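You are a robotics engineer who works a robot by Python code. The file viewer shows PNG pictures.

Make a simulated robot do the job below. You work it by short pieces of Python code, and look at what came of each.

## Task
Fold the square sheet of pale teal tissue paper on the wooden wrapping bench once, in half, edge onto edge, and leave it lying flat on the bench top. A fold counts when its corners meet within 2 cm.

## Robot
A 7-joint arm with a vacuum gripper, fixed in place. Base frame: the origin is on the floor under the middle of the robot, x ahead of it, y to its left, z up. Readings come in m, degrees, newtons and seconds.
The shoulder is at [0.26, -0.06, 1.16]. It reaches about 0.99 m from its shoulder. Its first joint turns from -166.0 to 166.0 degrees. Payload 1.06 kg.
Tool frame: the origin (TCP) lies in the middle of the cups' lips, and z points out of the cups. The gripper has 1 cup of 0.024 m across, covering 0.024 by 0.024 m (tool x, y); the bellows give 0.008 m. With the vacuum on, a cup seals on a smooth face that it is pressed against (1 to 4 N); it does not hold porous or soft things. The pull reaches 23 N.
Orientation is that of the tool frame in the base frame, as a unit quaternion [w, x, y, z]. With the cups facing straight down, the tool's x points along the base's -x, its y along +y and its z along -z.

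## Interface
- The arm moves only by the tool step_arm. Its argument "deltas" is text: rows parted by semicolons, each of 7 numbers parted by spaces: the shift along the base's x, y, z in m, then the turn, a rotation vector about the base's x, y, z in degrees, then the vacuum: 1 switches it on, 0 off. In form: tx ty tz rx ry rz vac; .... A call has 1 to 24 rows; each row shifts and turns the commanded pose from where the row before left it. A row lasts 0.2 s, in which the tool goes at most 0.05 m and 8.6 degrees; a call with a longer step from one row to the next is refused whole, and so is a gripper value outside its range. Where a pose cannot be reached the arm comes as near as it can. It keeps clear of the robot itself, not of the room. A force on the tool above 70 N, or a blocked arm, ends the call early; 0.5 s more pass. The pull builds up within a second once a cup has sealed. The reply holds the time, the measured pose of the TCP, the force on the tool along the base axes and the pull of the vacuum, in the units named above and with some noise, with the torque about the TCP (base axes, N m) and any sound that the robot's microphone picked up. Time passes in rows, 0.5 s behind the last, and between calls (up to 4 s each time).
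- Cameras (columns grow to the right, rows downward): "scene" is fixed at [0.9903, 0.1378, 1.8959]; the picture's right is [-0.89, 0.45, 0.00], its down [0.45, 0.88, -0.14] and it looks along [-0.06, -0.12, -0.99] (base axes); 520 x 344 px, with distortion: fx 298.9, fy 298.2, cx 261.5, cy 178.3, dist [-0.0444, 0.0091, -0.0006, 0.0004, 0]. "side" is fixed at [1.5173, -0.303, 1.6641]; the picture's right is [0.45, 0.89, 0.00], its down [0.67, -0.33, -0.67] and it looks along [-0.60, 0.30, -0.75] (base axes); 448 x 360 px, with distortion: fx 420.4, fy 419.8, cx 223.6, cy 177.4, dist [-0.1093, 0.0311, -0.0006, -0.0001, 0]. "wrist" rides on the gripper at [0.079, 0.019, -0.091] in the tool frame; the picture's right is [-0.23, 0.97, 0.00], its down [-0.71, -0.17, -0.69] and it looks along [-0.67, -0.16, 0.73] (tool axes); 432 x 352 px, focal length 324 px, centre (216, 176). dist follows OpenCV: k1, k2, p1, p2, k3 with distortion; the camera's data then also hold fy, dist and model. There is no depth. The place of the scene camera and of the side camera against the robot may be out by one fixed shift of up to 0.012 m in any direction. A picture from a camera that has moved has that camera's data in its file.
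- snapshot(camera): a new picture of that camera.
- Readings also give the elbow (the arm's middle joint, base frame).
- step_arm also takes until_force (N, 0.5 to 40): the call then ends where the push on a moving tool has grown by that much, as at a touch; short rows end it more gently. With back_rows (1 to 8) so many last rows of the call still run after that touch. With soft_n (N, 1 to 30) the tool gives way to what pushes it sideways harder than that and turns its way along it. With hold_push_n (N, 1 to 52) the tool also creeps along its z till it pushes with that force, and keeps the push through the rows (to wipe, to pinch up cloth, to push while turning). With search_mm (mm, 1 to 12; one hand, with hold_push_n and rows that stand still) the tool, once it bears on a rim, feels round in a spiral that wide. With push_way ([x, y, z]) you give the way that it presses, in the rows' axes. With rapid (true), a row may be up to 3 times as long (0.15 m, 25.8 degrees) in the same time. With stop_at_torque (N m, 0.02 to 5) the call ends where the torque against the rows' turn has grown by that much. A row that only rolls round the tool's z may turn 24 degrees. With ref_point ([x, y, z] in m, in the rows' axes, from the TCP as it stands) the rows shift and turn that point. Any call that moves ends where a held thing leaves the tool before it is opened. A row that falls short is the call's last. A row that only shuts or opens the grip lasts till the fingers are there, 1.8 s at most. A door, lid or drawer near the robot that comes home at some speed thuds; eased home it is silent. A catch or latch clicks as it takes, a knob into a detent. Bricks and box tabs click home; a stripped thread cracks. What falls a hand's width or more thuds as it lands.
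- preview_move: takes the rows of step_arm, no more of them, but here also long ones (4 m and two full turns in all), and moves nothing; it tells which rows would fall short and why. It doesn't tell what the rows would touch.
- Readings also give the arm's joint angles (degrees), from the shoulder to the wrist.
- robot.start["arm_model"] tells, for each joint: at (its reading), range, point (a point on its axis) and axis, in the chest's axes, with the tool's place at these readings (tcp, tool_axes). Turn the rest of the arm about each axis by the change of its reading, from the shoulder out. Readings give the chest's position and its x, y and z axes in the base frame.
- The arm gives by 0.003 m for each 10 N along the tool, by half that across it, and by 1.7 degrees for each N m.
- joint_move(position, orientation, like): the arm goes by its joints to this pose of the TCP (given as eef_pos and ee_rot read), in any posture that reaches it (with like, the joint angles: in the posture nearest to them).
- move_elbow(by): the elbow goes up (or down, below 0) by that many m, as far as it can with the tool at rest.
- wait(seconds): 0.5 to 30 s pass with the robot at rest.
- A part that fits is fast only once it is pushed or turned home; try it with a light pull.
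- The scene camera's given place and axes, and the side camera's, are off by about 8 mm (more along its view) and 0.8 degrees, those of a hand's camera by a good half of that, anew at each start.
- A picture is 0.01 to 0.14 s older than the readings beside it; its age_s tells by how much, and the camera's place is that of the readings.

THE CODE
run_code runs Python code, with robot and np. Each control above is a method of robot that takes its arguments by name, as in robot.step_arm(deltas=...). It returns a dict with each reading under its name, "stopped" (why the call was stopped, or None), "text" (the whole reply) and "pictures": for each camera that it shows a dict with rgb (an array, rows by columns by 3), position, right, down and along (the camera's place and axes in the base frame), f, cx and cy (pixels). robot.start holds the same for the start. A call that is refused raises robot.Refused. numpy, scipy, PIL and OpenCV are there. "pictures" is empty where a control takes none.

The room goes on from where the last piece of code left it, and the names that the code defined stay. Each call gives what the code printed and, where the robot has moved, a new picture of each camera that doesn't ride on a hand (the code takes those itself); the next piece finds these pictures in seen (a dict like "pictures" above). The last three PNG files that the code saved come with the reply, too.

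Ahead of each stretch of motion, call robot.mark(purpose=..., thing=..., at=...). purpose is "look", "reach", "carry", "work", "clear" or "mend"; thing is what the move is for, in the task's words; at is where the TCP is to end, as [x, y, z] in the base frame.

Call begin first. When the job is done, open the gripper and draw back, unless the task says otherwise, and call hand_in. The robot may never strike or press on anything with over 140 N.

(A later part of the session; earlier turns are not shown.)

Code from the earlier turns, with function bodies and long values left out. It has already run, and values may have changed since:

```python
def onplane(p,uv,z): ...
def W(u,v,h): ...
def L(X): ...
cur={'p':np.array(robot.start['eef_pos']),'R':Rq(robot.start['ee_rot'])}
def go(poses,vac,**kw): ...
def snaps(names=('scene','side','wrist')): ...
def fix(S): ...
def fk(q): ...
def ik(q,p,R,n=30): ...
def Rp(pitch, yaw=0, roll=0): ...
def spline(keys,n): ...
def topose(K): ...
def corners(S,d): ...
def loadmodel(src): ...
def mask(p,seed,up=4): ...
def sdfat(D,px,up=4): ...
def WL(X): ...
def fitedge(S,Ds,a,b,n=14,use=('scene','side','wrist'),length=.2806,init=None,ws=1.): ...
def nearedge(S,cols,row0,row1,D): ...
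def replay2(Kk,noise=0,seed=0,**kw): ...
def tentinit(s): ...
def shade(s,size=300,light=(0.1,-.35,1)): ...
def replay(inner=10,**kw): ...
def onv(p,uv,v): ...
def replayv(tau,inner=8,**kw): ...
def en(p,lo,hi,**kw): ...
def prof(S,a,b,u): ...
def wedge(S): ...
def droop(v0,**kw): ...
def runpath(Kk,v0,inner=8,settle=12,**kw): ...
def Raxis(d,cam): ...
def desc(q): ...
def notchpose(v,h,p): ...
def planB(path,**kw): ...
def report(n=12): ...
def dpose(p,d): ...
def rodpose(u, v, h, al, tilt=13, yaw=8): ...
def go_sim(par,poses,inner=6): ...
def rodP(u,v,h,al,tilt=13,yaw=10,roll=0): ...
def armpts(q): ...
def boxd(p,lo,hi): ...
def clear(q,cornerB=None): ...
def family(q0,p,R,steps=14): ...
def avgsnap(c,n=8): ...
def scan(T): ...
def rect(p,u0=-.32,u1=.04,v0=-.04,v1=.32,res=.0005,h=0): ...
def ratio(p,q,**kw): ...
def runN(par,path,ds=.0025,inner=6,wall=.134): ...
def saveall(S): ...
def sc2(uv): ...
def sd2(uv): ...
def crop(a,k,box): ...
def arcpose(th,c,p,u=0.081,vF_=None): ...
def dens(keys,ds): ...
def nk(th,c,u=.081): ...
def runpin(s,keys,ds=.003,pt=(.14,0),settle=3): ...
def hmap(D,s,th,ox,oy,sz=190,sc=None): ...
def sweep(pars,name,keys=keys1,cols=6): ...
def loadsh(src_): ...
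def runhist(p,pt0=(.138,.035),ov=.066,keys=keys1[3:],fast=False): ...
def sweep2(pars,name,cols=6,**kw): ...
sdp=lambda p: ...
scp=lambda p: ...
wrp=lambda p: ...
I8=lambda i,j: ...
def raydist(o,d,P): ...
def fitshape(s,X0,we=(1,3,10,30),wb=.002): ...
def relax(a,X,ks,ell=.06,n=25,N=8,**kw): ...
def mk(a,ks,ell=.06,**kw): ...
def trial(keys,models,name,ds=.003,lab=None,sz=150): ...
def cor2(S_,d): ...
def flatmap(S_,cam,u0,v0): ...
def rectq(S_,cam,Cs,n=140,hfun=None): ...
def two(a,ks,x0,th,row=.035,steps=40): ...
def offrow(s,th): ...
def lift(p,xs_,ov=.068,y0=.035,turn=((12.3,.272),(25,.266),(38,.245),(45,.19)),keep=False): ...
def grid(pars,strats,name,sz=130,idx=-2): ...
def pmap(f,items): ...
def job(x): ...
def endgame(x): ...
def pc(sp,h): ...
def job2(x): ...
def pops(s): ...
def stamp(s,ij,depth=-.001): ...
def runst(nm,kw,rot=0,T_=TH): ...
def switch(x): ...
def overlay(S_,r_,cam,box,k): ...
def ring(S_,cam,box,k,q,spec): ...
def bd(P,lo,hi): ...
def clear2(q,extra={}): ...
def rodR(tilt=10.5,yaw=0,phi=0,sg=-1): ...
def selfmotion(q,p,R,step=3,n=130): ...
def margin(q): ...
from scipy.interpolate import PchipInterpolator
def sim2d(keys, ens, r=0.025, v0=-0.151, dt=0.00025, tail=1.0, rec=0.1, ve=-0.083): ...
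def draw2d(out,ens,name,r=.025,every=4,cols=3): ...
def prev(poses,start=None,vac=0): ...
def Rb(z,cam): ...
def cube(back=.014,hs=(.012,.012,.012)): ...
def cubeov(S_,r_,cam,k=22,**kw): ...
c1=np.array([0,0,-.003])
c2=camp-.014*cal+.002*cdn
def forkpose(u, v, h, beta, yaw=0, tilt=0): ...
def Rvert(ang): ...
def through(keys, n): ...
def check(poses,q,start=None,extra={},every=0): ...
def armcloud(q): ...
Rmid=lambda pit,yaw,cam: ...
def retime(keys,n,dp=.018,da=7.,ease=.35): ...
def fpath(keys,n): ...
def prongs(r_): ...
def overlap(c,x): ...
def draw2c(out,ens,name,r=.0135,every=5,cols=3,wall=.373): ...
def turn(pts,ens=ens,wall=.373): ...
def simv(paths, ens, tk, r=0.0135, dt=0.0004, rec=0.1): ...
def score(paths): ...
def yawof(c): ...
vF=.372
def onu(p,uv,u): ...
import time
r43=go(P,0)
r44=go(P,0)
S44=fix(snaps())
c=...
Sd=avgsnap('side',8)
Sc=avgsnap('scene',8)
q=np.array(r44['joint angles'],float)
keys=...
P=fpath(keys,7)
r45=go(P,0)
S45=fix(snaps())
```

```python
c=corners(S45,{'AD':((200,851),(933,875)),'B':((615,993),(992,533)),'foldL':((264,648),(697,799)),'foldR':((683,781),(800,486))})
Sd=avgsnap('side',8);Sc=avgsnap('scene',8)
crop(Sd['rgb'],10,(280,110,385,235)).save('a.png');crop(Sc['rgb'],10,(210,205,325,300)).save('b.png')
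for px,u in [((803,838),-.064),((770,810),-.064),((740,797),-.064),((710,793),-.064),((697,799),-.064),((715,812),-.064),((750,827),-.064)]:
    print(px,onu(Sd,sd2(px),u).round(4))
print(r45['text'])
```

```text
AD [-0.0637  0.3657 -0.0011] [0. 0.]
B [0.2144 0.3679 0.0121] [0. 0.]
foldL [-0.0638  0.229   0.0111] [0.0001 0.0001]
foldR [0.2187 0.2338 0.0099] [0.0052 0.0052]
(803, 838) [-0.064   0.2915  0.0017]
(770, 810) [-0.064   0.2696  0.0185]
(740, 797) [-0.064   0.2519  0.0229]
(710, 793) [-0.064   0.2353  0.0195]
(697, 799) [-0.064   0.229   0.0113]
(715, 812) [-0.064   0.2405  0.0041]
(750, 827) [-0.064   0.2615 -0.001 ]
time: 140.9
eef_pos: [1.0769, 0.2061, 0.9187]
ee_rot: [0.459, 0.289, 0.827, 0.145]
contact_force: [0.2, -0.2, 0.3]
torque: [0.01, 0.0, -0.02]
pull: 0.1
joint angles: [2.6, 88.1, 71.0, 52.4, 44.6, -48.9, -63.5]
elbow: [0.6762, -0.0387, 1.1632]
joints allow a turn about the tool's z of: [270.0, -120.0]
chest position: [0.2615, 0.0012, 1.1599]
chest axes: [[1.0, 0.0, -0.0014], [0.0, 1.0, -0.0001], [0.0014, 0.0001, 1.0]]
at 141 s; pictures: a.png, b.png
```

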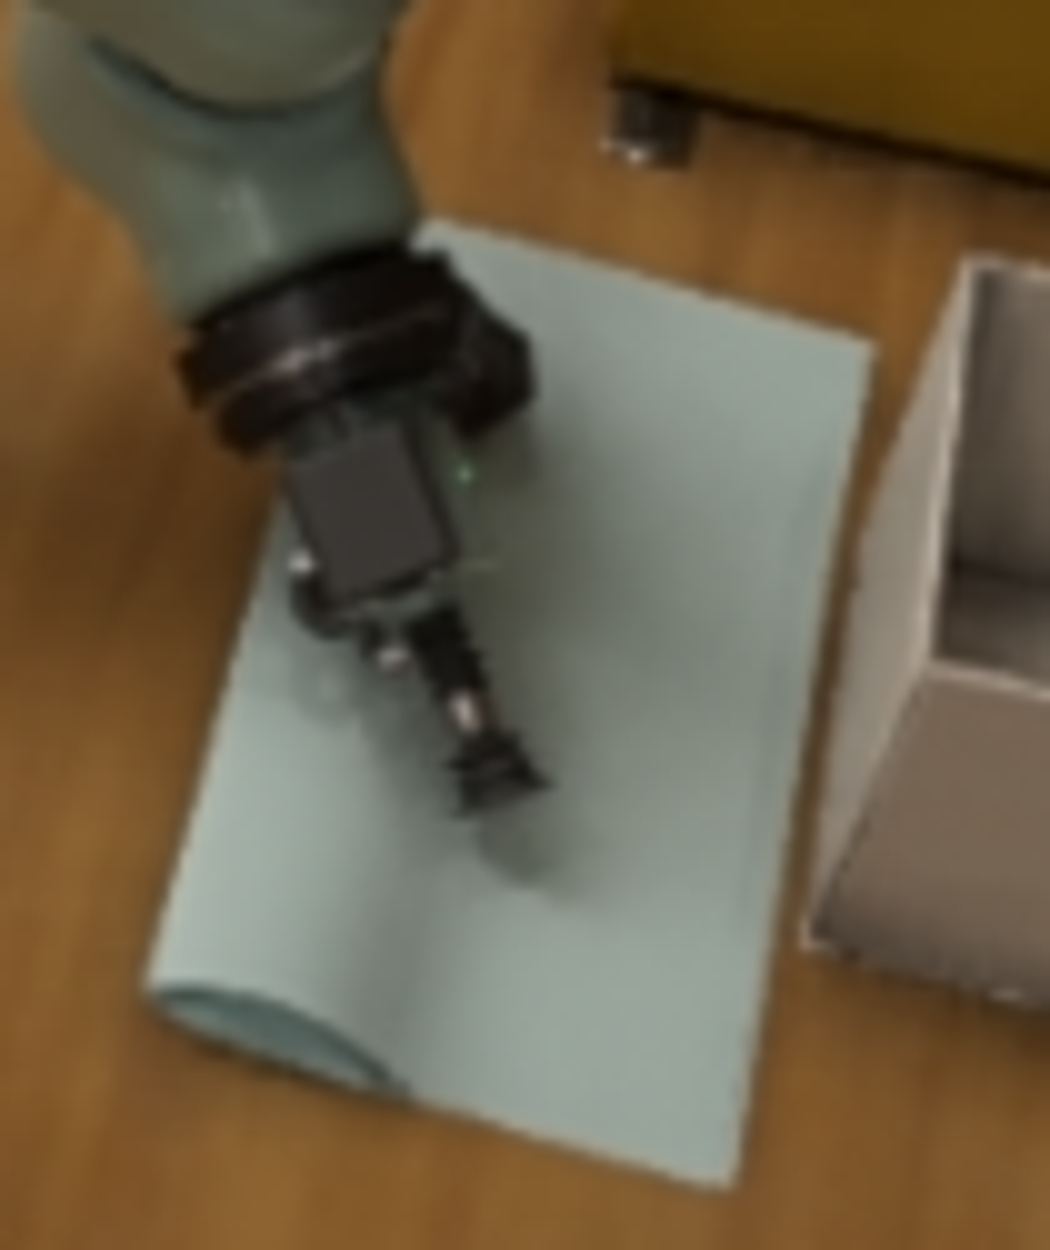

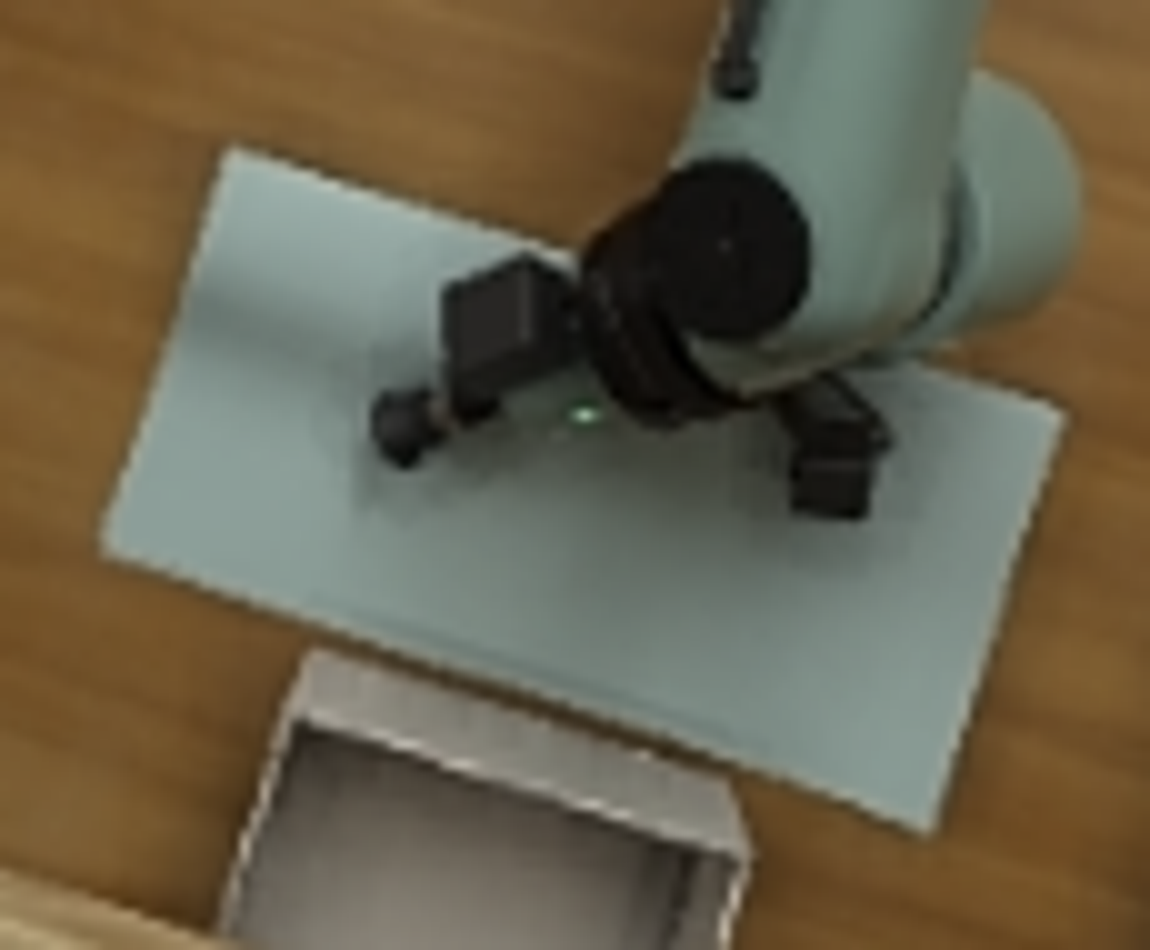

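```python
def fork2(cup,cam,beta):
    cup=np.array(cup,float);cam=np.array(cam,float);d=cam-cup;d/=np.linalg.norm(d);Ln=np.linalg.norm(c2-c1);m=cam-d*Ln/2
    return (*m,beta,np.degrees(np.arctan2(d[1],d[0])),np.degrees(np.arcsin(d[2])))
def cmdprongs(p,R): return L(p+R.apply(c1)),L(p+R.apply(c2))
cp0,cm0=cmdprongs(cur['p'],cur['R']);print(cp0,cm0,c1,c2)
q=np.array(r45['joint angles'],float)
keys=[(0,*fork2(cp0,cm0,49.5)),(0.3,*fork2(cp0+[0,0,.004],cm0,49.5)),(.9,*fork2(cp0+[0,-.008,.022],cm0,50)),(1.5,*fork2(cp0+[0,-.034,.027],cm0,51)),(1.8,*fork2(cp0+[0,-.038,.027],cm0,51))]
P=fpath(keys,9)
for p,R in P: print([x.round(4) for x in cmdprongs(p,R)])
qn=check(P,q)
```

```text
[0.01872148 0.2949719  0.02066508] [0.14927852 0.2660281  0.02533492] [ 0.     0.    -0.003] [ 0.0869301   0.02089615 -0.102555  ]
[array([0.0187, 0.295 , 0.023 ]), array([0.1493, 0.266 , 0.0253])]
[array([0.0186, 0.2947, 0.027 ]), array([0.1493, 0.266 , 0.0253])]
[array([0.0185, 0.2925, 0.034 ]), array([0.1493, 0.266 , 0.0253])]
[array([0.0184, 0.289 , 0.0407]), array([0.1493, 0.266 , 0.0253])]
[array([0.0181, 0.284 , 0.044 ]), array([0.1494, 0.266 , 0.0253])]
[array([0.0176, 0.2739, 0.0463]), array([0.1495, 0.266 , 0.0253])]
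[array([0.0174, 0.2639, 0.0477]), array([0.1494, 0.266 , 0.0253])]
[array([0.0175, 0.2591, 0.0479]), array([0.1492, 0.266 , 0.0253])]
[array([0.0177, 0.2569, 0.0478]), array([0.1493, 0.266 , 0.0253])]
step 0.011 4.6 margin 30 dq 5 err 0.0000 {'bench': (0.007, 'cam', 5), 'cart': (0.131, 'upper', 0), 'box': (0.066, 'tool', 0), 'disp': (0.105, 'wrist', 8), 'shelf': (0.105, 'fend', 8)} 
   q [ -1  85  66  58  37 -71 -50] elbow [ 0.14 -0.15  0.28] wrist [0.183 0.186 0.123] fore-end [0.165 0.208 0.185]
at 141 s; pictures: none, as the robot has not moved
```

```python
robot.mark(purpose='work',thing='fold of the tissue paper',at=[float(x) for x in P[-1][0]])
r46=go(P,0)
S46=fix(snaps()); saveall(S46); print(prongs(r46))
```

```text
t 143.5 L [0.015  0.258  0.0442] z [-0.85   0.355 -0.389] F [-0.1, -0.2, -0.1] pull 0.1 stop None q [-0.6, 85.1, 66.8, 57.7, 36.4, -72.0, -50.1]
(array([0.0175072 , 0.25691555, 0.04541076]), array([0.14905556, 0.26739229, 0.0232758 ]))
at 143 s; pictures: scene, side, wrist.png, scene.png, side.png
```

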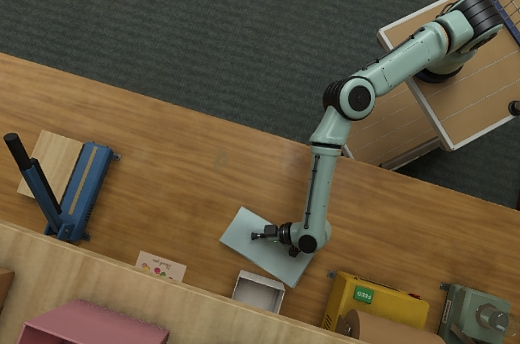

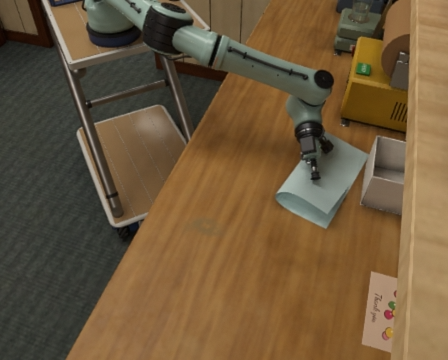

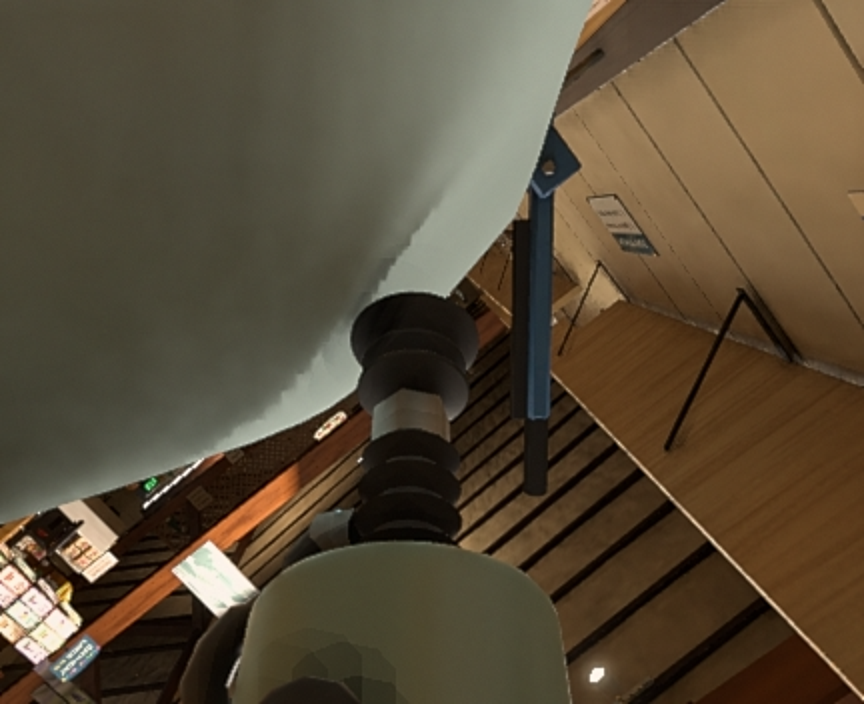

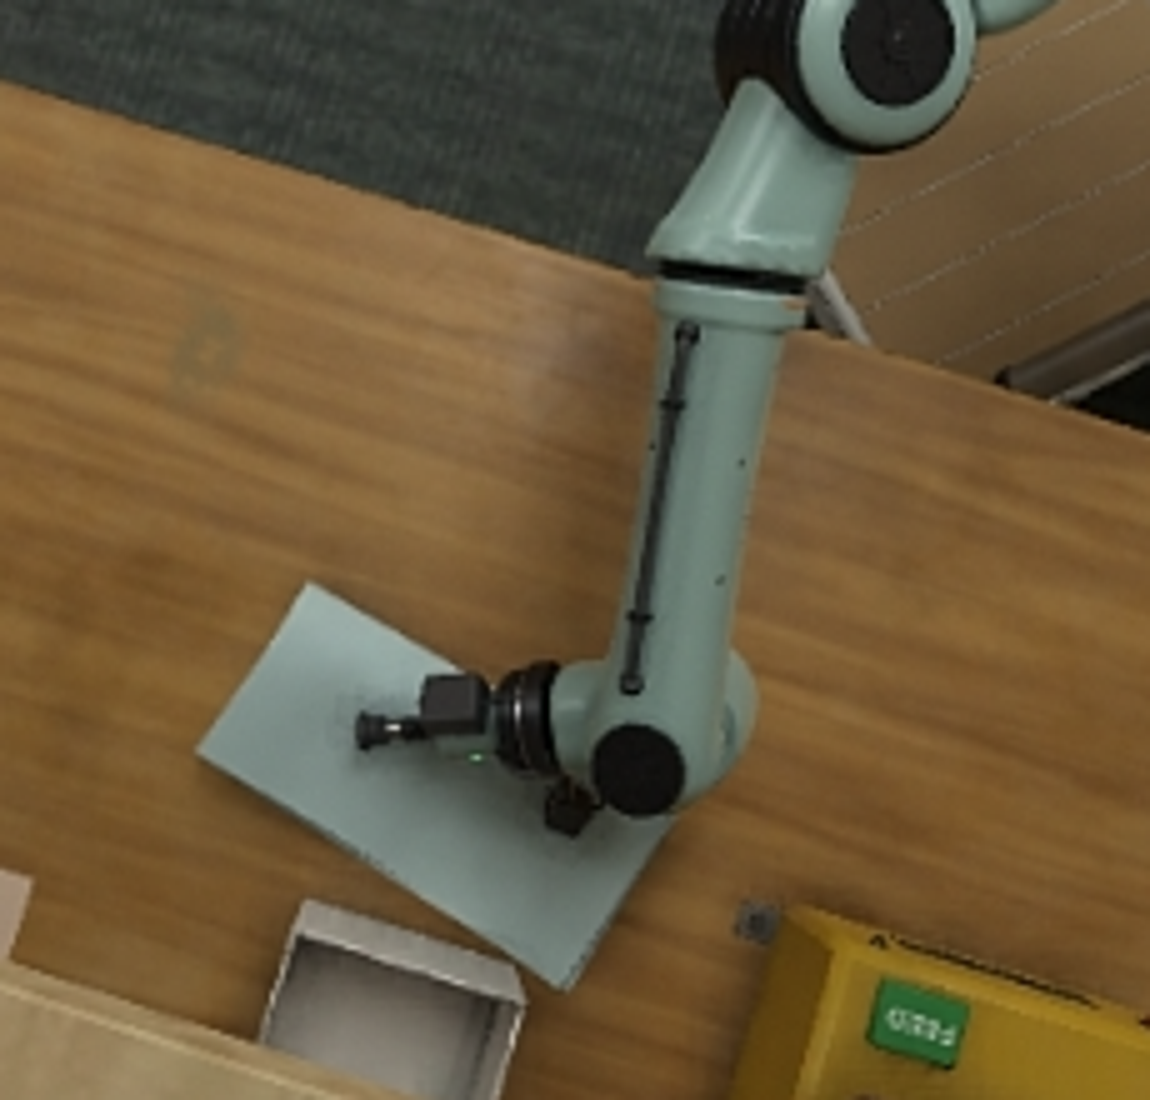

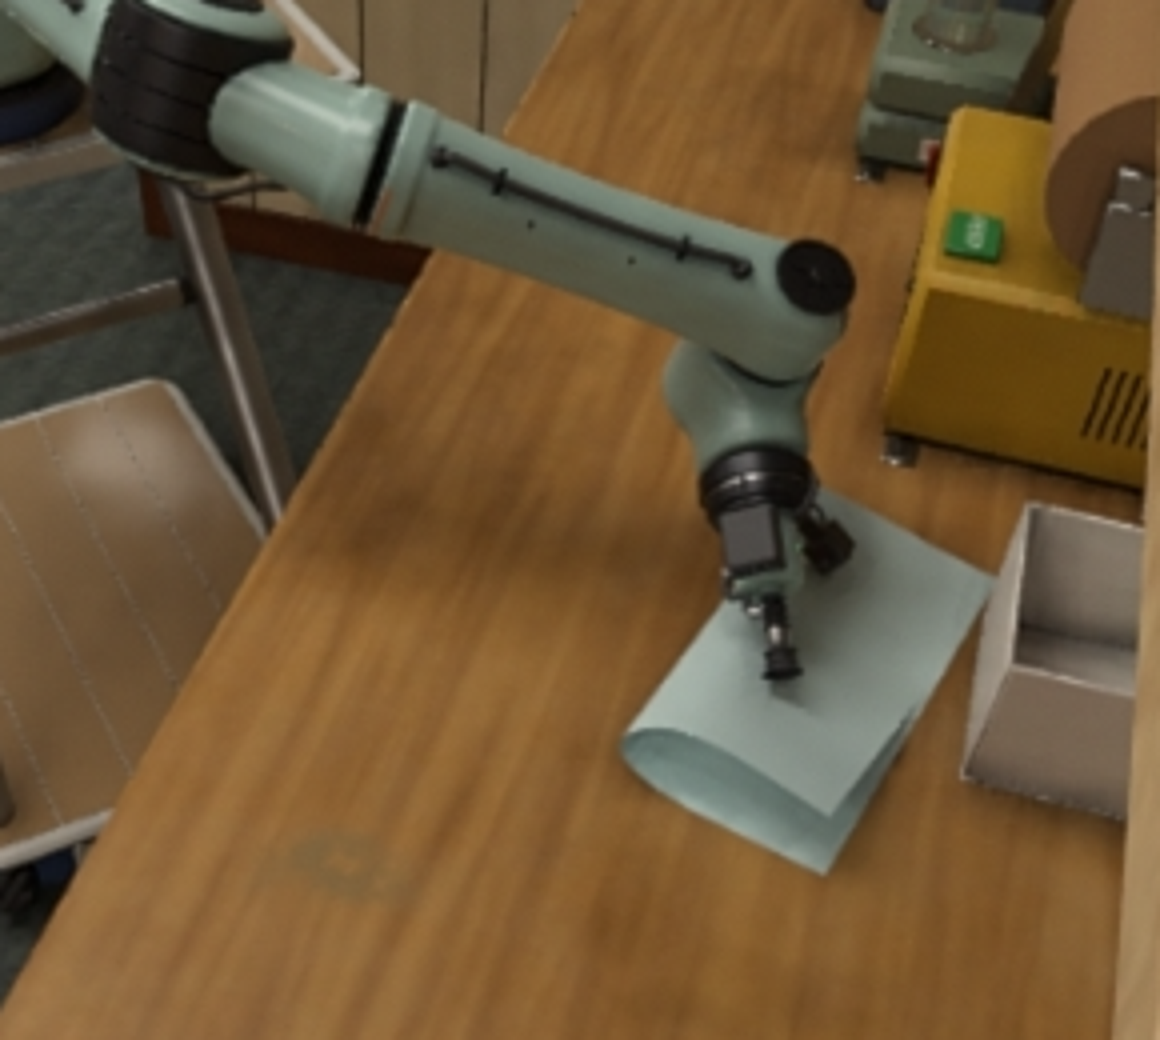

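```python
Sd=avgsnap('side',8);Sc=avgsnap('scene',8)
crop(Sd['rgb'],10,(270,110,385,235)).save('a.png');crop(Sc['rgb'],10,(210,198,325,300)).save('b.png')
c=corners(S46,{'A':((195,750),(831,816)),'B':((563,990),(995,579)),'foldL':((309,582),(621,748))})
for nm,px in (('D',(826,876)),):
    print(nm,L(onplane(Sd,[sd2(px)],W(0,0,0)[2])[0]).round(4))
```

```text
A [-0.0815  0.3004  0.0484] [0.0005 0.0005]
B [0.1844 0.3769 0.0005] [0.0012 0.0012]
foldL [-0.0487  0.18    0.0194] [0.0002 0.0002]
D [-0.0844  0.3084  0.    ]
at 143 s; pictures: a.png, b.png
```

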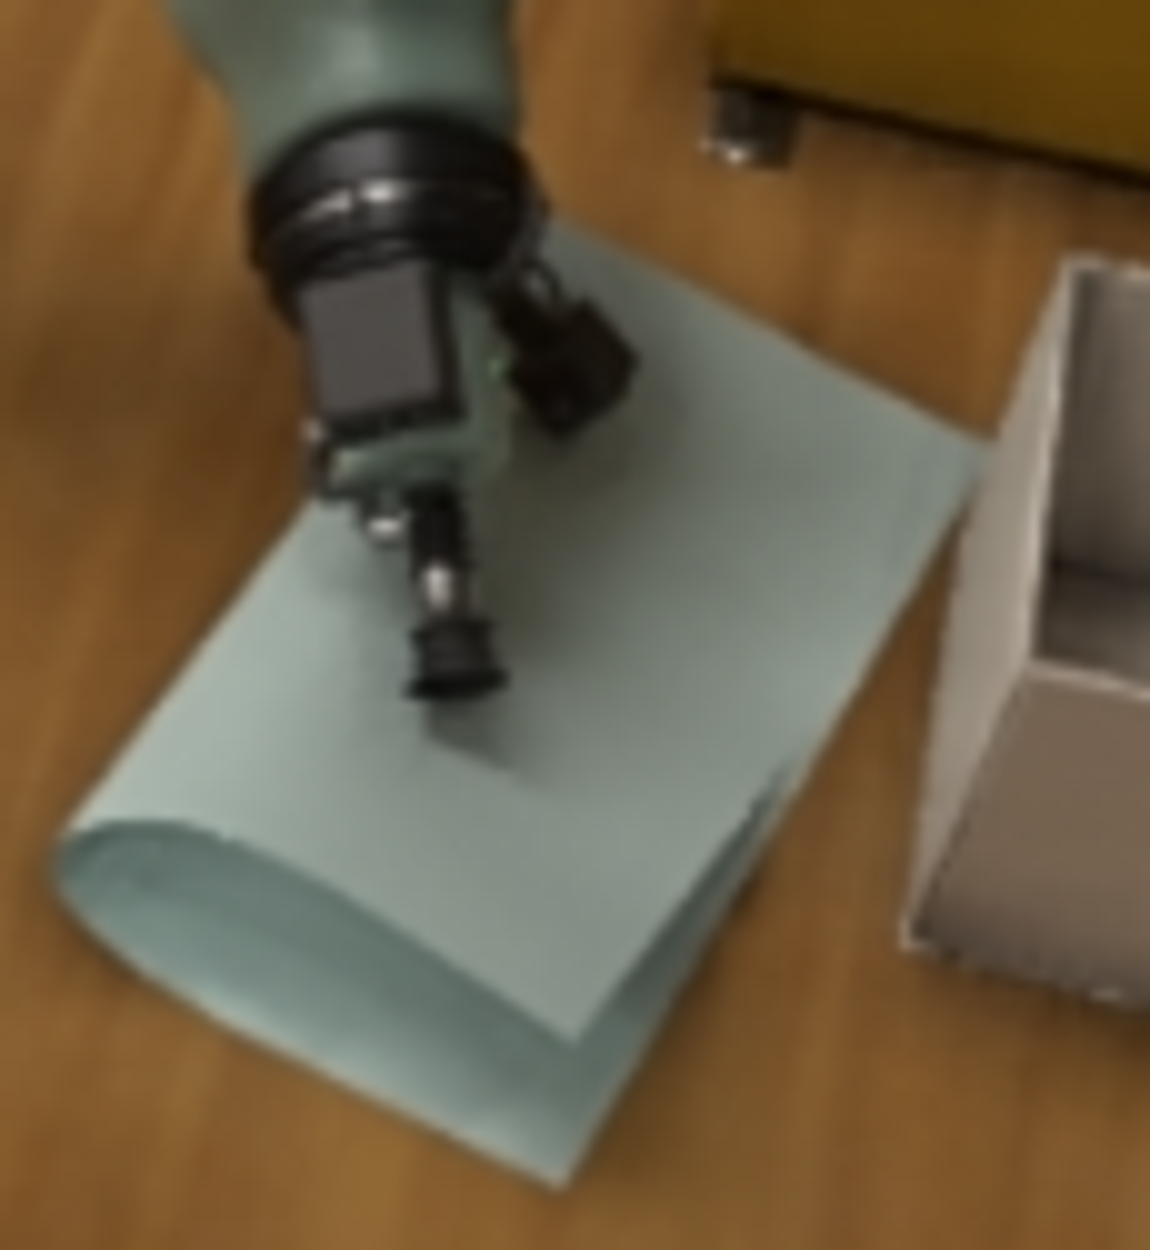

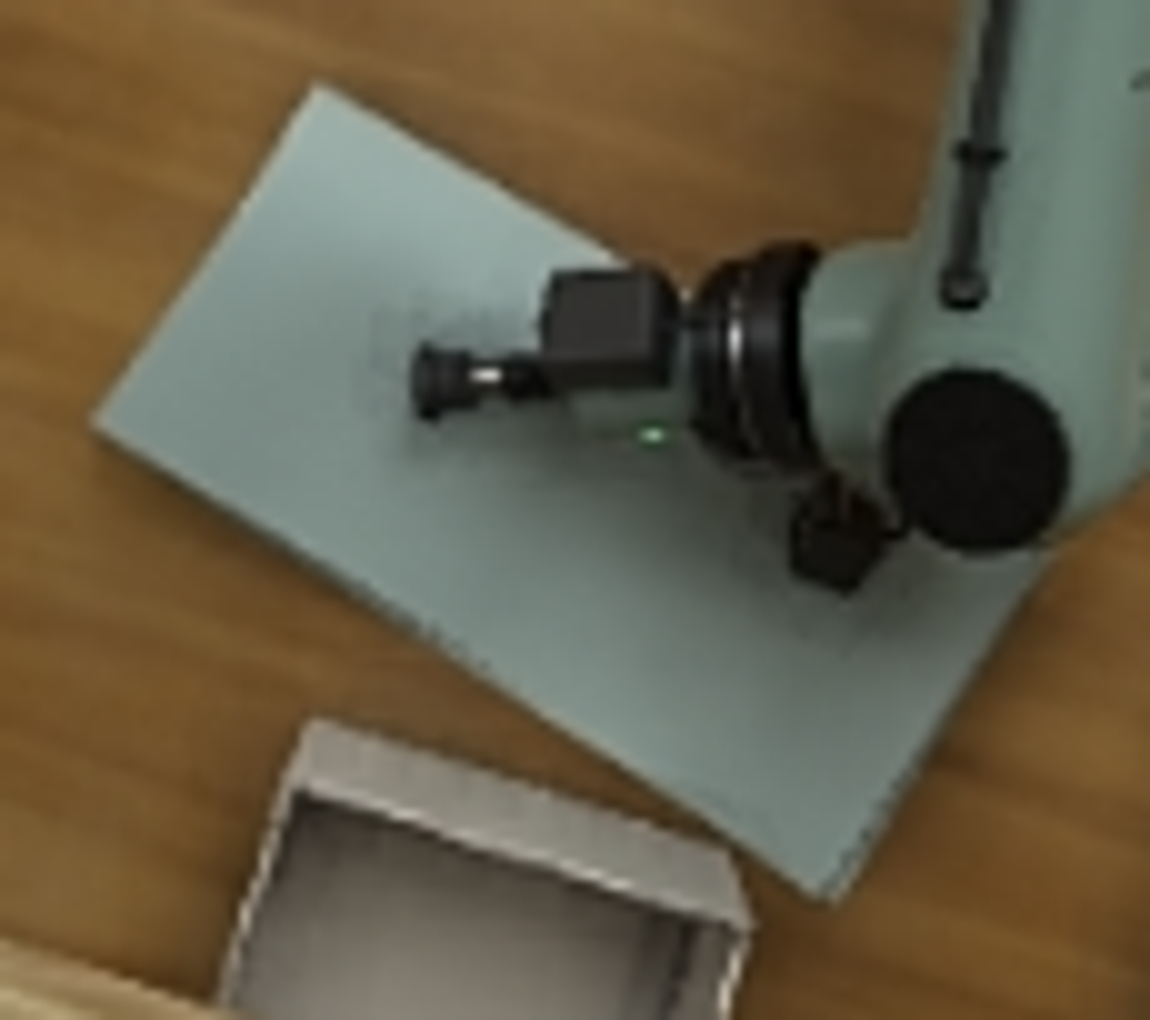

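```python
import types
import os
src3='''
import numpy as np, scipy.sparse as sp
from scipy.interpolate import PchipInterpolator
class M3:
    def __init__(s,ens,N=8,diag=0,side=.28):
        # ens rows: kb (as 2-D model, for N=8), lin, mub, mut, ks
        s.N=N;s.d=d=side/N;n=s.n=(N+1)**2;ix=lambda i,j:j*(N+1)+i;T=[]
        for j in range(N):
            for i in range(N):
                a,b,c,e=ix(i,j),ix(i+1,j),ix(i+1,j+1),ix(i,j+1);dg=diag if diag<2 else (i+j)%2
                T+=[(a,b,c),(a,c,e)] if dg==0 else [(a,b,e),(b,c,e)]
        s.T=np.array(T);s.M=np.array([(i*d,j*d) for j in range(N+1) for i in range(N+1)]);ed={}
        for t in T:
            for k in range(3): ed.setdefault(tuple(sorted((t[k],t[(k+1)%3]))),[]).append((t[k],t[(k+1)%3],t[(k+2)%3]))
        s.E=np.array(list(ed));s.L0=np.linalg.norm(s.M[s.E[:,0]]-s.M[s.E[:,1]],axis=1)[:,None]
        s.H=np.array([(*v[0],v[1][2]) for v in ed.values() if len(v)==2]);le=np.linalg.norm(s.M[s.H[:,0]]-s.M[s.H[:,1]],axis=1);s.w=(le/d)[:,None]**2
        m=len(s.E);s.D=sp.csr_matrix((np.r_[np.ones(m),-np.ones(m)],(np.r_[np.arange(m),np.arange(m)],np.r_[s.E[:,1],s.E[:,0]])),(m,n));s.DT=s.D.T.tocsr()
        h=len(s.H);s.HT=sp.csr_matrix((np.ones(4*h),(s.H.T.ravel(),np.arange(4*h))),(n,4*h))
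        en=np.array(ens,float);s.kb,s.lin,s.mub,s.mut,s.ks=en.T[:5];s.K=len(en);s.kb=s.kb*(N+1)/N*(N/8)**2*9.81;s.yld=en[:,5] if en.shape[1]>5 else 9+0*s.kb
        s.th0=np.zeros((h,s.K));s.thp=s.th0.copy();s.damp=6.
    def init(s,X):
        s.X=np.repeat(np.array(X,float).T[:,:,None],s.K,2);s.V=0*s.X;s.thp=s.ang(s.X)[0]
    def ang(s,X):
        cr=lambda a,b:np.array([a[1]*b[2]-a[2]*b[1],a[2]*b[0]-a[0]*b[2],a[0]*b[1]-a[1]*b[0]])
        x0,x1,x2,x3=(X[:,s.H[:,k]] for k in range(4));e=x1-x0;le=np.sqrt((e*e).sum(0));p=x2-x0;q=x3-x0;n1=cr(e,p);n2=cr(q,e)
        th=np.arctan2(-(n1*q).sum(0)*le,(n1*n2).sum(0));th=s.thp+(th-s.thp+np.pi)%(2*np.pi)-np.pi
        a1=n1/(n1*n1).sum(0)*le;a2=n2/(n2*n2).sum(0)*le;u=(p*e).sum(0)/le**2;w=(q*e).sum(0)/le**2
        return th,np.concatenate([(1-u)*a1+(1-w)*a2,u*a1+w*a2,-a1,-a2],1)
    def run(s,ts,Cs,rs,dt=4e-4):
        # Cs [key, prong, 3]
        f=PchipInterpolator(ts,np.array(Cs,float));tt=np.arange(ts[0],ts[-1],dt);C=f(tt);Cv=f.derivative()(tt);X,V=s.X,s.V;kk=np.arange(s.K);s.Np=np.zeros((len(rs),s.K))
        mm=lambda A,Y:np.array([A@y for y in Y])
        for i in range(len(tt)):
            e=mm(s.D,X);l=np.sqrt((e*e).sum(0));t=e/l;fs=(s.ks*(l-s.L0)+100*(mm(s.D,V)*t).sum(0))*t;F=-mm(s.DT,fs)-s.damp*V;F[2]-=9.81
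            th,G=s.ang(X);a=th-s.th0;M=s.w*(s.kb*(s.lin*a+(1-s.lin)*np.sin(a))+.004*(th-s.thp)/dt)+20*np.sign(th)*np.maximum(abs(th)-3.08,0);s.thp=th;s.th0=np.clip(s.th0,th-s.yld,th+s.yld)
            F-=mm(s.HT,G*np.tile(M,(4,1)))
            for k,r in enumerate(rs):
                c=C[i,k][:,None,None]
                if i%10==0:
                    if k==0: s.near={};cen=X[:,s.T].mean(2)
                    s.near[k]=np.argsort(((cen-c)**2).sum(0)+1e-4*(s.M[s.T].mean(1)[:,1]>.14)[:,None]*50,0)[:8]
                I=s.T[s.near[k]];A,B_,D=(X[:,I[...,j],kk] for j in range(3));p=B_-A;q=D-A;y=c-A;pp=(p*p).sum(0);qq=(q*q).sum(0);pq=(p*q).sum(0);yp=(y*p).sum(0);yq=(y*q).sum(0);dt_=pp*qq-pq*pq
                u=(qq*yp-pq*yq)/dt_;w=(pp*yq-pq*yp)/dt_;ins=(u>=0)&(w>=0)&(u+w<=1);z=np.clip((yq-yp-pq+pp)/(pp+qq-2*pq),0,1)
                U=np.array([np.where(ins,u,0),np.clip(yp/pp,0,1),0*u,1-z]);W=np.array([np.where(ins,w,0),0*u,np.clip(yq/qq,0,1),z]);d2=U*U*pp+W*W*qq+2*U*W*pq-2*U*yp-2*W*yq;j=d2.argmin(0)[None];u=np.take_along_axis(U,j,0)[0];w=np.take_along_axis(W,j,0)[0]
                P=u*p+w*q-y;d=np.sqrt((P*P).sum(0));nn=P/d;on=d<r
                if not on.any(): s.Np[k]*=.99;continue
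                bw=[1-u-w,u,w];vr=sum(bw[j]*V[:,I[...,j],kk] for j in range(3))-Cv[i,k][:,None,None];vn=(vr*nn).sum(0);sc=on/np.maximum(on.sum(0),1);Nn=np.maximum(1e6*(r-d)-400*vn,0)*sc;vt=vr-vn*nn;fc=Nn*nn-vt*np.minimum(2500*sc,s.mut*Nn/(np.sqrt((vt*vt).sum(0))+1e-9));s.Np[k]+=.01*(Nn.sum(0)/9.81/s.n-s.Np[k])
                for j in range(3): np.add.at(F,(slice(None),I[...,j],kk),bw[j]*fc)
            Nb=np.maximum(-4e5*X[2]-400*V[2],0)*(X[2]<0);F[2]+=Nb;F[:2]-=V[:2]*np.minimum(1500,s.mub*Nb/(np.hypot(V[0],V[1])+1e-9))
            if s.wall: Nw=np.maximum(1e5*(X[1]-s.wall)+200*V[1],0)*(X[1]>s.wall)*(X[0]>0)*(X[0]<.16)*(X[2]<.097);F[1]-=Nw
            V=V+F*dt;X=X+V*dt
        s.X,s.V=X,V
    def rep(s,k):
        N=s.N;X=s.X[:,:,k].T.reshape(N+1,N+1,3);f=lambda p:'(%.3f %.3f %.3f)'%tuple(p)
        return 'A%s B%s D%s midL%s midR%s hL %.3f hR %.3f N %s'%(f(X[0,0]),f(X[0,N]),f(X[N,0]),f(X[N//2,0]),f(X[N//2,N]),X[:,0,2].max(),X[:,N,2].max(),s.Np[:,k].round(2))
'''
m3=types.ModuleType('m3');exec(src3,m3.__dict__)
def init41(N):
    prof_=np.array([(0.19,.130),(0.198,.096),(0.207,.062),(0.217,.028),(0.2335,.001),(0.267,0),(0.302,0),(0.337,0),(0.372,0)])
    pr=PchipInterpolator(np.arange(9),prof_)(np.linspace(0,8,N+1))
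    return np.array([(-.064+.28*i/N,*pr[j]) for j in range(N+1) for i in range(N+1)])
PR={k:np.array(prongs(globals()['r%d'%k])) for k in range(41,47)}
OBS={42:'A(-0.074 0.285 0.105) B(0.199 0.305 0.132) bulge L .216 R .237',43:'A(-0.073 0.330 0.057) B(0.198 0.361 0.077) bulge .226 .237',44:'A(-0.068 0.352 0.003) B(0.206 0.376 0.040) hL .035 tipL .229 .011 tipR .238 .02',45:'A(-0.064 0.364 0.0) B(0.214 0.368 0.012) hL .023 tipL .229 .011',46:'A(-0.082 0.300 0.048) B(0.184 0.377 0.001) D(-.084 .308) tipL(-.049 .18 .019) hL .057'}
def rep3(a):
    N,dg,en=a;s=m3.M3(en,N,dg);s.wall=.372;s.init(init41(N));rs=[.0135,.016];out={};s.run([0,.3],[PR[41]-[0,.003,0],PR[41]],rs)
    for k in range(42,47):
        if k==46: s.run([0,.4,.9,1.2],[PR[45],[PR[45][0]+[0,-.008,.022],PR[46][1]],PR[46],PR[46]],rs)
        else: s.run([0,.8 if k==42 else .5,1. if k==42 else .8],[PR[k-1],PR[k],PR[k]],rs)
        out[k]=([s.rep(j) for j in range(s.K)],s.X.copy())
    return out
en3=[(kb,lin,.3,.6,3e5) for lin in (0,1) for kb in (.2,.35,.6,1.0)]
t0=time.time();R3=pmap(rep3,[(8,0,en3),(8,1,en3)]);print(time.time()-t0)
for k in range(42,47):
    print(k,OBS[k])
    for dg in (0,1):
        for j,e in enumerate(en3): print('  ',dg,e[:2],R3[dg][k][0][j])
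```

```text
.011 tipR .238 .02
   0 (0.2, 0) A(-0.064 0.092 -0.000) B(0.216 0.090 -0.000) D(-0.062 0.372 -0.000) midL(-0.063 0.232 -0.000) midR(0.217 0.230 -0.000) hL -0.000 hR -0.000 N [0. 0.]
   0 (0.35, 0) A(-0.087 0.301 0.021) B(0.185 0.368 -0.000) D(-0.062 0.371 -0.000) midL(-0.063 0.231 -0.000) midR(0.217 0.234 0.015) hL 0.043 hR 0.022 N [0.21 0.41]
   0 (0.6, 0) A(-0.094 0.117 0.008) B(0.162 0.004 -0.000) D(0.026 0.363 0.060) midL(-0.033 0.240 0.036) midR(0.219 0.132 -0.000) hL 0.060 hR -0.000 N [0.33 0.  ]
   0 (1.0, 0) A(-0.058 0.084 -0.000) B(0.222 0.086 -0.000) D(-0.061 0.364 -0.000) midL(-0.059 0.224 -0.000) midR(0.221 0.226 -0.000) hL -0.000 hR -0.000 N [0. 0.]
   0 (0.2, 1) A(-0.065 0.092 -0.000) B(0.215 0.088 -0.000) D(-0.061 0.372 -0.000) midL(-0.063 0.232 -0.000) midR(0.217 0.228 -0.000) hL -0.000 hR -0.000 N [0. 0.]
   0 (0.35, 1) A(-0.090 0.261 0.049) B(0.169 0.350 -0.000) D(-0.061 0.372 -0.000) midL(-0.063 0.232 -0.000) midR(0.216 0.231 0.015) hL 0.057 hR 0.035 N [0.2  0.73]
   0 (0.6, 1) A(-0.065 0.084 -0.000) B(0.215 0.079 -0.000) D(-0.060 0.364 -0.000) midL(-0.062 0.224 -0.000) midR(0.218 0.219 -0.000) hL -0.000 hR -0.000 N [0. 0.]
   0 (1.0, 1) A(-0.059 0.084 -0.000) B(0.221 0.086 -0.000) D(-0.061 0.364 -0.000) midL(-0.060 0.224 -0.000) midR(0.220 0.226 -0.000) hL -0.000 hR -0.000 N [0. 0.]
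   1 (0.2, 0) A(-0.063 0.089 -0.000) B(0.217 0.092 -0.000) D(-0.066 0.369 -0.000) midL(-0.065 0.229 -0.000) midR(0.215 0.232 -0.000) hL -0.000 hR -0.000 N [0. 0.]
   1 (0.35, 0) A(-0.029 0.366 -0.000) B(0.240 0.289 0.011) D(-0.066 0.371 -0.000) midL(-0.065 0.240 0.023) midR(0.213 0.230 -0.000) hL 0.036 hR 0.034 N [0.33 0.23]
   1 (0.6, 0) A(-0.059 0.081 -0.000) B(0.220 0.093 -0.000) D(-0.071 0.361 -0.000) midL(-0.065 0.221 -0.000) midR(0.214 0.233 -0.000) hL -0.000 hR -0.000 N [0. 0.]
   1 (1.0, 0) A(-0.058 0.084 -0.000) B(0.222 0.092 -0.000) D(-0.065 0.364 -0.000) midL(-0.062 0.224 -0.000) midR(0.218 0.232 -0.000) hL -0.000 hR -0.000 N [0. 0.]
   1 (0.2, 1) A(-0.063 0.088 -0.000) B(0.217 0.092 -0.000) D(-0.067 0.368 -0.000) midL(-0.065 0.228 -0.000) midR(0.215 0.232 -0.000) hL -0.000 hR -0.000 N [0. 0.]
   1 (0.35, 1) A(-0.011 0.363 -0.000) B(0.246 0.258 0.029) D(-0.068 0.369 -0.000) midL(-0.064 0.245 0.031) midR(0.211 0.227 -0.000) hL 0.041 hR 0.043 N [0.52 0.34]
   1 (0.6, 1) A(-0.048 0.071 -0.000) B(0.231 0.089 -0.000) D(-0.066 0.351 -0.000) midL(-0.057 0.211 -0.000) midR(0.222 0.229 -0.000) hL -0.000 hR -0.000 N [0. 0.]
   1 (1.0, 1) A(-0.058 0.084 -0.000) B(0.222 0.092 -0.000) D(-0.066 0.364 -0.000) midL(-0.062 0.224 -0.000) midR(0.218 0.232 -0.000) hL -0.000 hR -0.000 N [0. 0.]
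45 A(-0.064 0.364 0.0) B(0.214 0.368 0.012) hL .023 tipL .229 .011
   0 (0.2, 0) A(-0.064 0.092 -0.000) B(0.216 0.090 -0.000) D(-0.062 0.372 -0.000) midL(-0.063 0.232 -0.000) midR(0.217 0.230 -0.000) hL -0.000 hR -0.000 N [0. 0.]
   0 (0.35, 0) A(-0.082 0.315 -0.000) B(0.193 0.368 -0.000) D(-0.082 0.315 -0.000) midL(-0.056 0.178 -0.000) midR(0.219 0.231 0.001) hL 0.001 hR 0.001 N [0. 0.]
   0 (0.6, 0) A(-0.093 0.117 0.003) B(0.163 0.003 -0.000) D(0.023 0.367 0.039) midL(-0.034 0.242 0.022) midR(0.220 0.131 -0.000) hL 0.040 hR -0.000 N [0.3 0. ]
   0 (1.0, 0) A(-0.058 0.084 -0.000) B(0.222 0.086 -0.000) D(-0.061 0.364 -0.000) midL(-0.059 0.224 -0.000) midR(0.221 0.226 -0.000) hL -0.000 hR -0.000 N [0. 0.]
   0 (0.2, 1) A(-0.065 0.092 -0.000) B(0.215 0.088 -0.000) D(-0.061 0.372 -0.000) midL(-0.063 0.232 -0.000) midR(0.217 0.228 -0.000) hL -0.000 hR -0.000 N [0. 0.]
   0 (0.35, 1) A(-0.080 0.148 0.070) B(0.143 0.267 -0.000) D(-0.059 0.373 -0.000) midL(-0.065 0.233 -0.000) midR(0.214 0.221 -0.000) hL 0.070 hR 0.034 N [0.   0.53]
   0 (0.6, 1) A(-0.065 0.084 -0.000) B(0.215 0.079 -0.000) D(-0.060 0.364 -0.000) midL(-0.062 0.224 -0.000) midR(0.218 0.219 -0.000) hL -0.000 hR -0.000 N [0. 0.]
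   0 (1.0, 1) A(-0.059 0.084 -0.000) B(0.221 0.086 -0.000) D(-0.061 0.364 -0.000) midL(-0.060 0.224 -0.000) midR(0.220 0.226 -0.000) hL -0.000 hR -0.000 N [0. 0.]
   1 (0.2, 0) A(-0.063 0.089 -0.000) B(0.217 0.092 -0.000) D(-0.066 0.369 -0.000) midL(-0.065 0.229 -0.000) midR(0.215 0.232 -0.000) hL -0.000 hR -0.000 N [0. 0.]
   1 (0.35, 0) A(-0.044 0.333 0.001) B(0.230 0.285 0.005) D(-0.066 0.371 -0.000) midL(-0.067 0.233 0.012) midR(0.212 0.226 -0.000) hL 0.045 hR 0.023 N [0.44 0.31]
   1 (0.6, 0) A(-0.059 0.081 -0.000) B(0.220 0.093 -0.000) D(-0.071 0.361 -0.000) midL(-0.065 0.221 -0.000) midR(0.214 0.233 -0.000) hL -0.000 hR -0.000 N [0. 0.]
   1 (1.0, 0) A(-0.058 0.084 -0.000) B(0.222 0.092 -0.000) D(-0.065 0.364 -0.000) midL(-0.062 0.224 -0.000) midR(0.218 0.232 -0.000) hL -0.000 hR -0.000 N [0. 0.]
   1 (0.2, 1) A(-0.063 0.088 -0.000) B(0.217 0.092 -0.000) D(-0.067 0.368 -0.000) midL(-0.065 0.228 -0.000) midR(0.215 0.232 -0.000) hL -0.000 hR -0.000 N [0. 0.]
   1 (0.35, 1) A(-0.013 0.333 -0.000) B(0.242 0.226 0.035) D(-0.069 0.363 -0.000) midL(-0.067 0.230 0.022) midR(0.210 0.222 -0.000) hL 0.047 hR 0.046 N [0.64 0.29]
   1 (0.6, 1) A(-0.048 0.071 -0.000) B(0.231 0.089 -0.000) D(-0.066 0.351 -0.000) midL(-0.057 0.211 -0.000) midR(0.222 0.229 -0.000) hL -0.000 hR -0.000 N [0. 0.]
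   1 (1.0, 1) A(-0.058 0.084 -0.000) B(0.222 0.092 -0.000) D(-0.066 0.364 -0.000) midL(-0.062 0.224 -0.000) midR(0.218 0.232 -0.000) hL -0.000 hR -0.000 N [0. 0.]
46 A(-0.082 0.300 0.048) B(0.184 0.377 0.001) D(-.084 .308) tipL(-.049 .18 .019) hL .057
   0 (0.2, 0) A(-0.064 0.092 -0.000) B(0.216 0.090 -0.000) D(-0.062 0.372 -0.000) midL(-0.063 0.232 -0.000) midR(0.217 0.230 -0.000) hL -0.000 hR -0.000 N [0. 0.]
   0 (0.35, 0) A(-0.082 0.315 -0.000) B(0.193 0.368 -0.000) D(-0.082 0.315 -0.000) midL(-0.056 0.178 -0.000) midR(0.219 0.231 0.001) hL 0.001 hR 0.001 N [0. 0.]
   0 (0.6, 0) A(-0.077 0.079 0.016) B(0.187 -0.010 -0.000) D(0.025 0.330 0.076) midL(-0.024 0.204 0.049) midR(0.232 0.122 -0.000) hL 0.076 hR -0.000 N [0.35 0.  ]
   0 (1.0, 0) A(-0.058 0.084 -0.000) B(0.222 0.086 -0.000) D(-0.061 0.364 -0.000) midL(-0.059 0.224 -0.000) midR(0.221 0.226 -0.000) hL -0.000 hR -0.000 N [0. 0.]
   0 (0.2, 1) A(-0.065 0.092 -0.000) B(0.215 0.088 -0.000) D(-0.061 0.372 -0.000) midL(-0.063 0.232 -0.000) midR(0.217 0.228 -0.000) hL -0.000 hR -0.000 N [0. 0.]
   0 (0.35, 1) A(-0.070 0.092 -0.000) B(0.209 0.079 -0.000) D(-0.058 0.372 -0.000) midL(-0.064 0.232 -0.000) midR(0.216 0.219 -0.000) hL -0.000 hR -0.000 N [0. 0.]
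   0 (0.6, 1) A(-0.065 0.084 -0.000) B(0.215 0.079 -0.000) D(-0.060 0.364 -0.000) midL(-0.062 0.224 -0.000) midR(0.218 0.219 -0.000) hL -0.000 hR -0.000 N [0. 0.]
   0 (1.0, 1) A(-0.059 0.084 -0.000) B(0.221 0.086 -0.000) D(-0.061 0.364 -0.000) midL(-0.060 0.224 -0.000) midR(0.220 0.226 -0.000) hL -0.000 hR -0.000 N [0. 0.]
   1 (0.2, 0) A(-0.063 0.089 -0.000) B(0.217 0.092 -0.000) D(-0.066 0.369 -0.000) midL(-0.065 0.229 -0.000) midR(0.215 0.232 -0.000) hL -0.000 hR -0.000 N [0. 0.]
   1 (0.35, 0) A(-0.066 0.301 -0.000) B(0.214 0.297 -0.000) D(-0.065 0.371 -0.000) midL(-0.067 0.231 -0.000) midR(0.213 0.227 -0.000) hL 0.001 hR 0.001 N [0. 0.]
   1 (0.6, 0) A(-0.059 0.081 -0.000) B(0.220 0.093 -0.000) D(-0.071 0.361 -0.000) midL(-0.065 0.221 -0.000) midR(0.214 0.233 -0.000) hL -0.000 hR -0.000 N [0. 0.]
   1 (1.0, 0) A(-0.058 0.084 -0.000) B(0.222 0.092 -0.000) D(-0.065 0.364 -0.000) midL(-0.062 0.224 -0.000) midR(0.218 0.232 -0.000) hL -0.000 hR -0.000 N [0. 0.]
   1 (0.2, 1) A(-0.063 0.088 -0.000) B(0.217 0.092 -0.000) D(-0.067 0.368 -0.000) midL(-0.065 0.228 -0.000) midR(0.215 0.232 -0.000) hL -0.000 hR -0.000 N [0. 0.]
   1 (0.35, 1) A(-0.070 0.082 -0.000) B(0.210 0.081 -0.000) D(-0.069 0.362 -0.000) midL(-0.070 0.222 -0.000) midR(0.210 0.221 -0.000) hL -0.000 hR -0.000 N [0. 0.]
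   1 (0.6, 1) A(-0.048 0.071 -0.000) B(0.231 0.089 -0.000) D(-0.066 0.351 -0.000) midL(-0.057 0.211 -0.000) midR(0.222 0.229 -0.000) hL -0.000 hR -0.000 N [0. 0.]
   1 (1.0, 1) A(-0.058 0.084 -0.000) B(0.222 0.092 -0.000) D(-0.066 0.364 -0.000) midL(-0.062 0.224 -0.000) midR(0.218 0.232 -0.000) hL -0.000 hR -0.000 N [0. 0.]
at 143 s; pictures: none, as the robot has not moved
```

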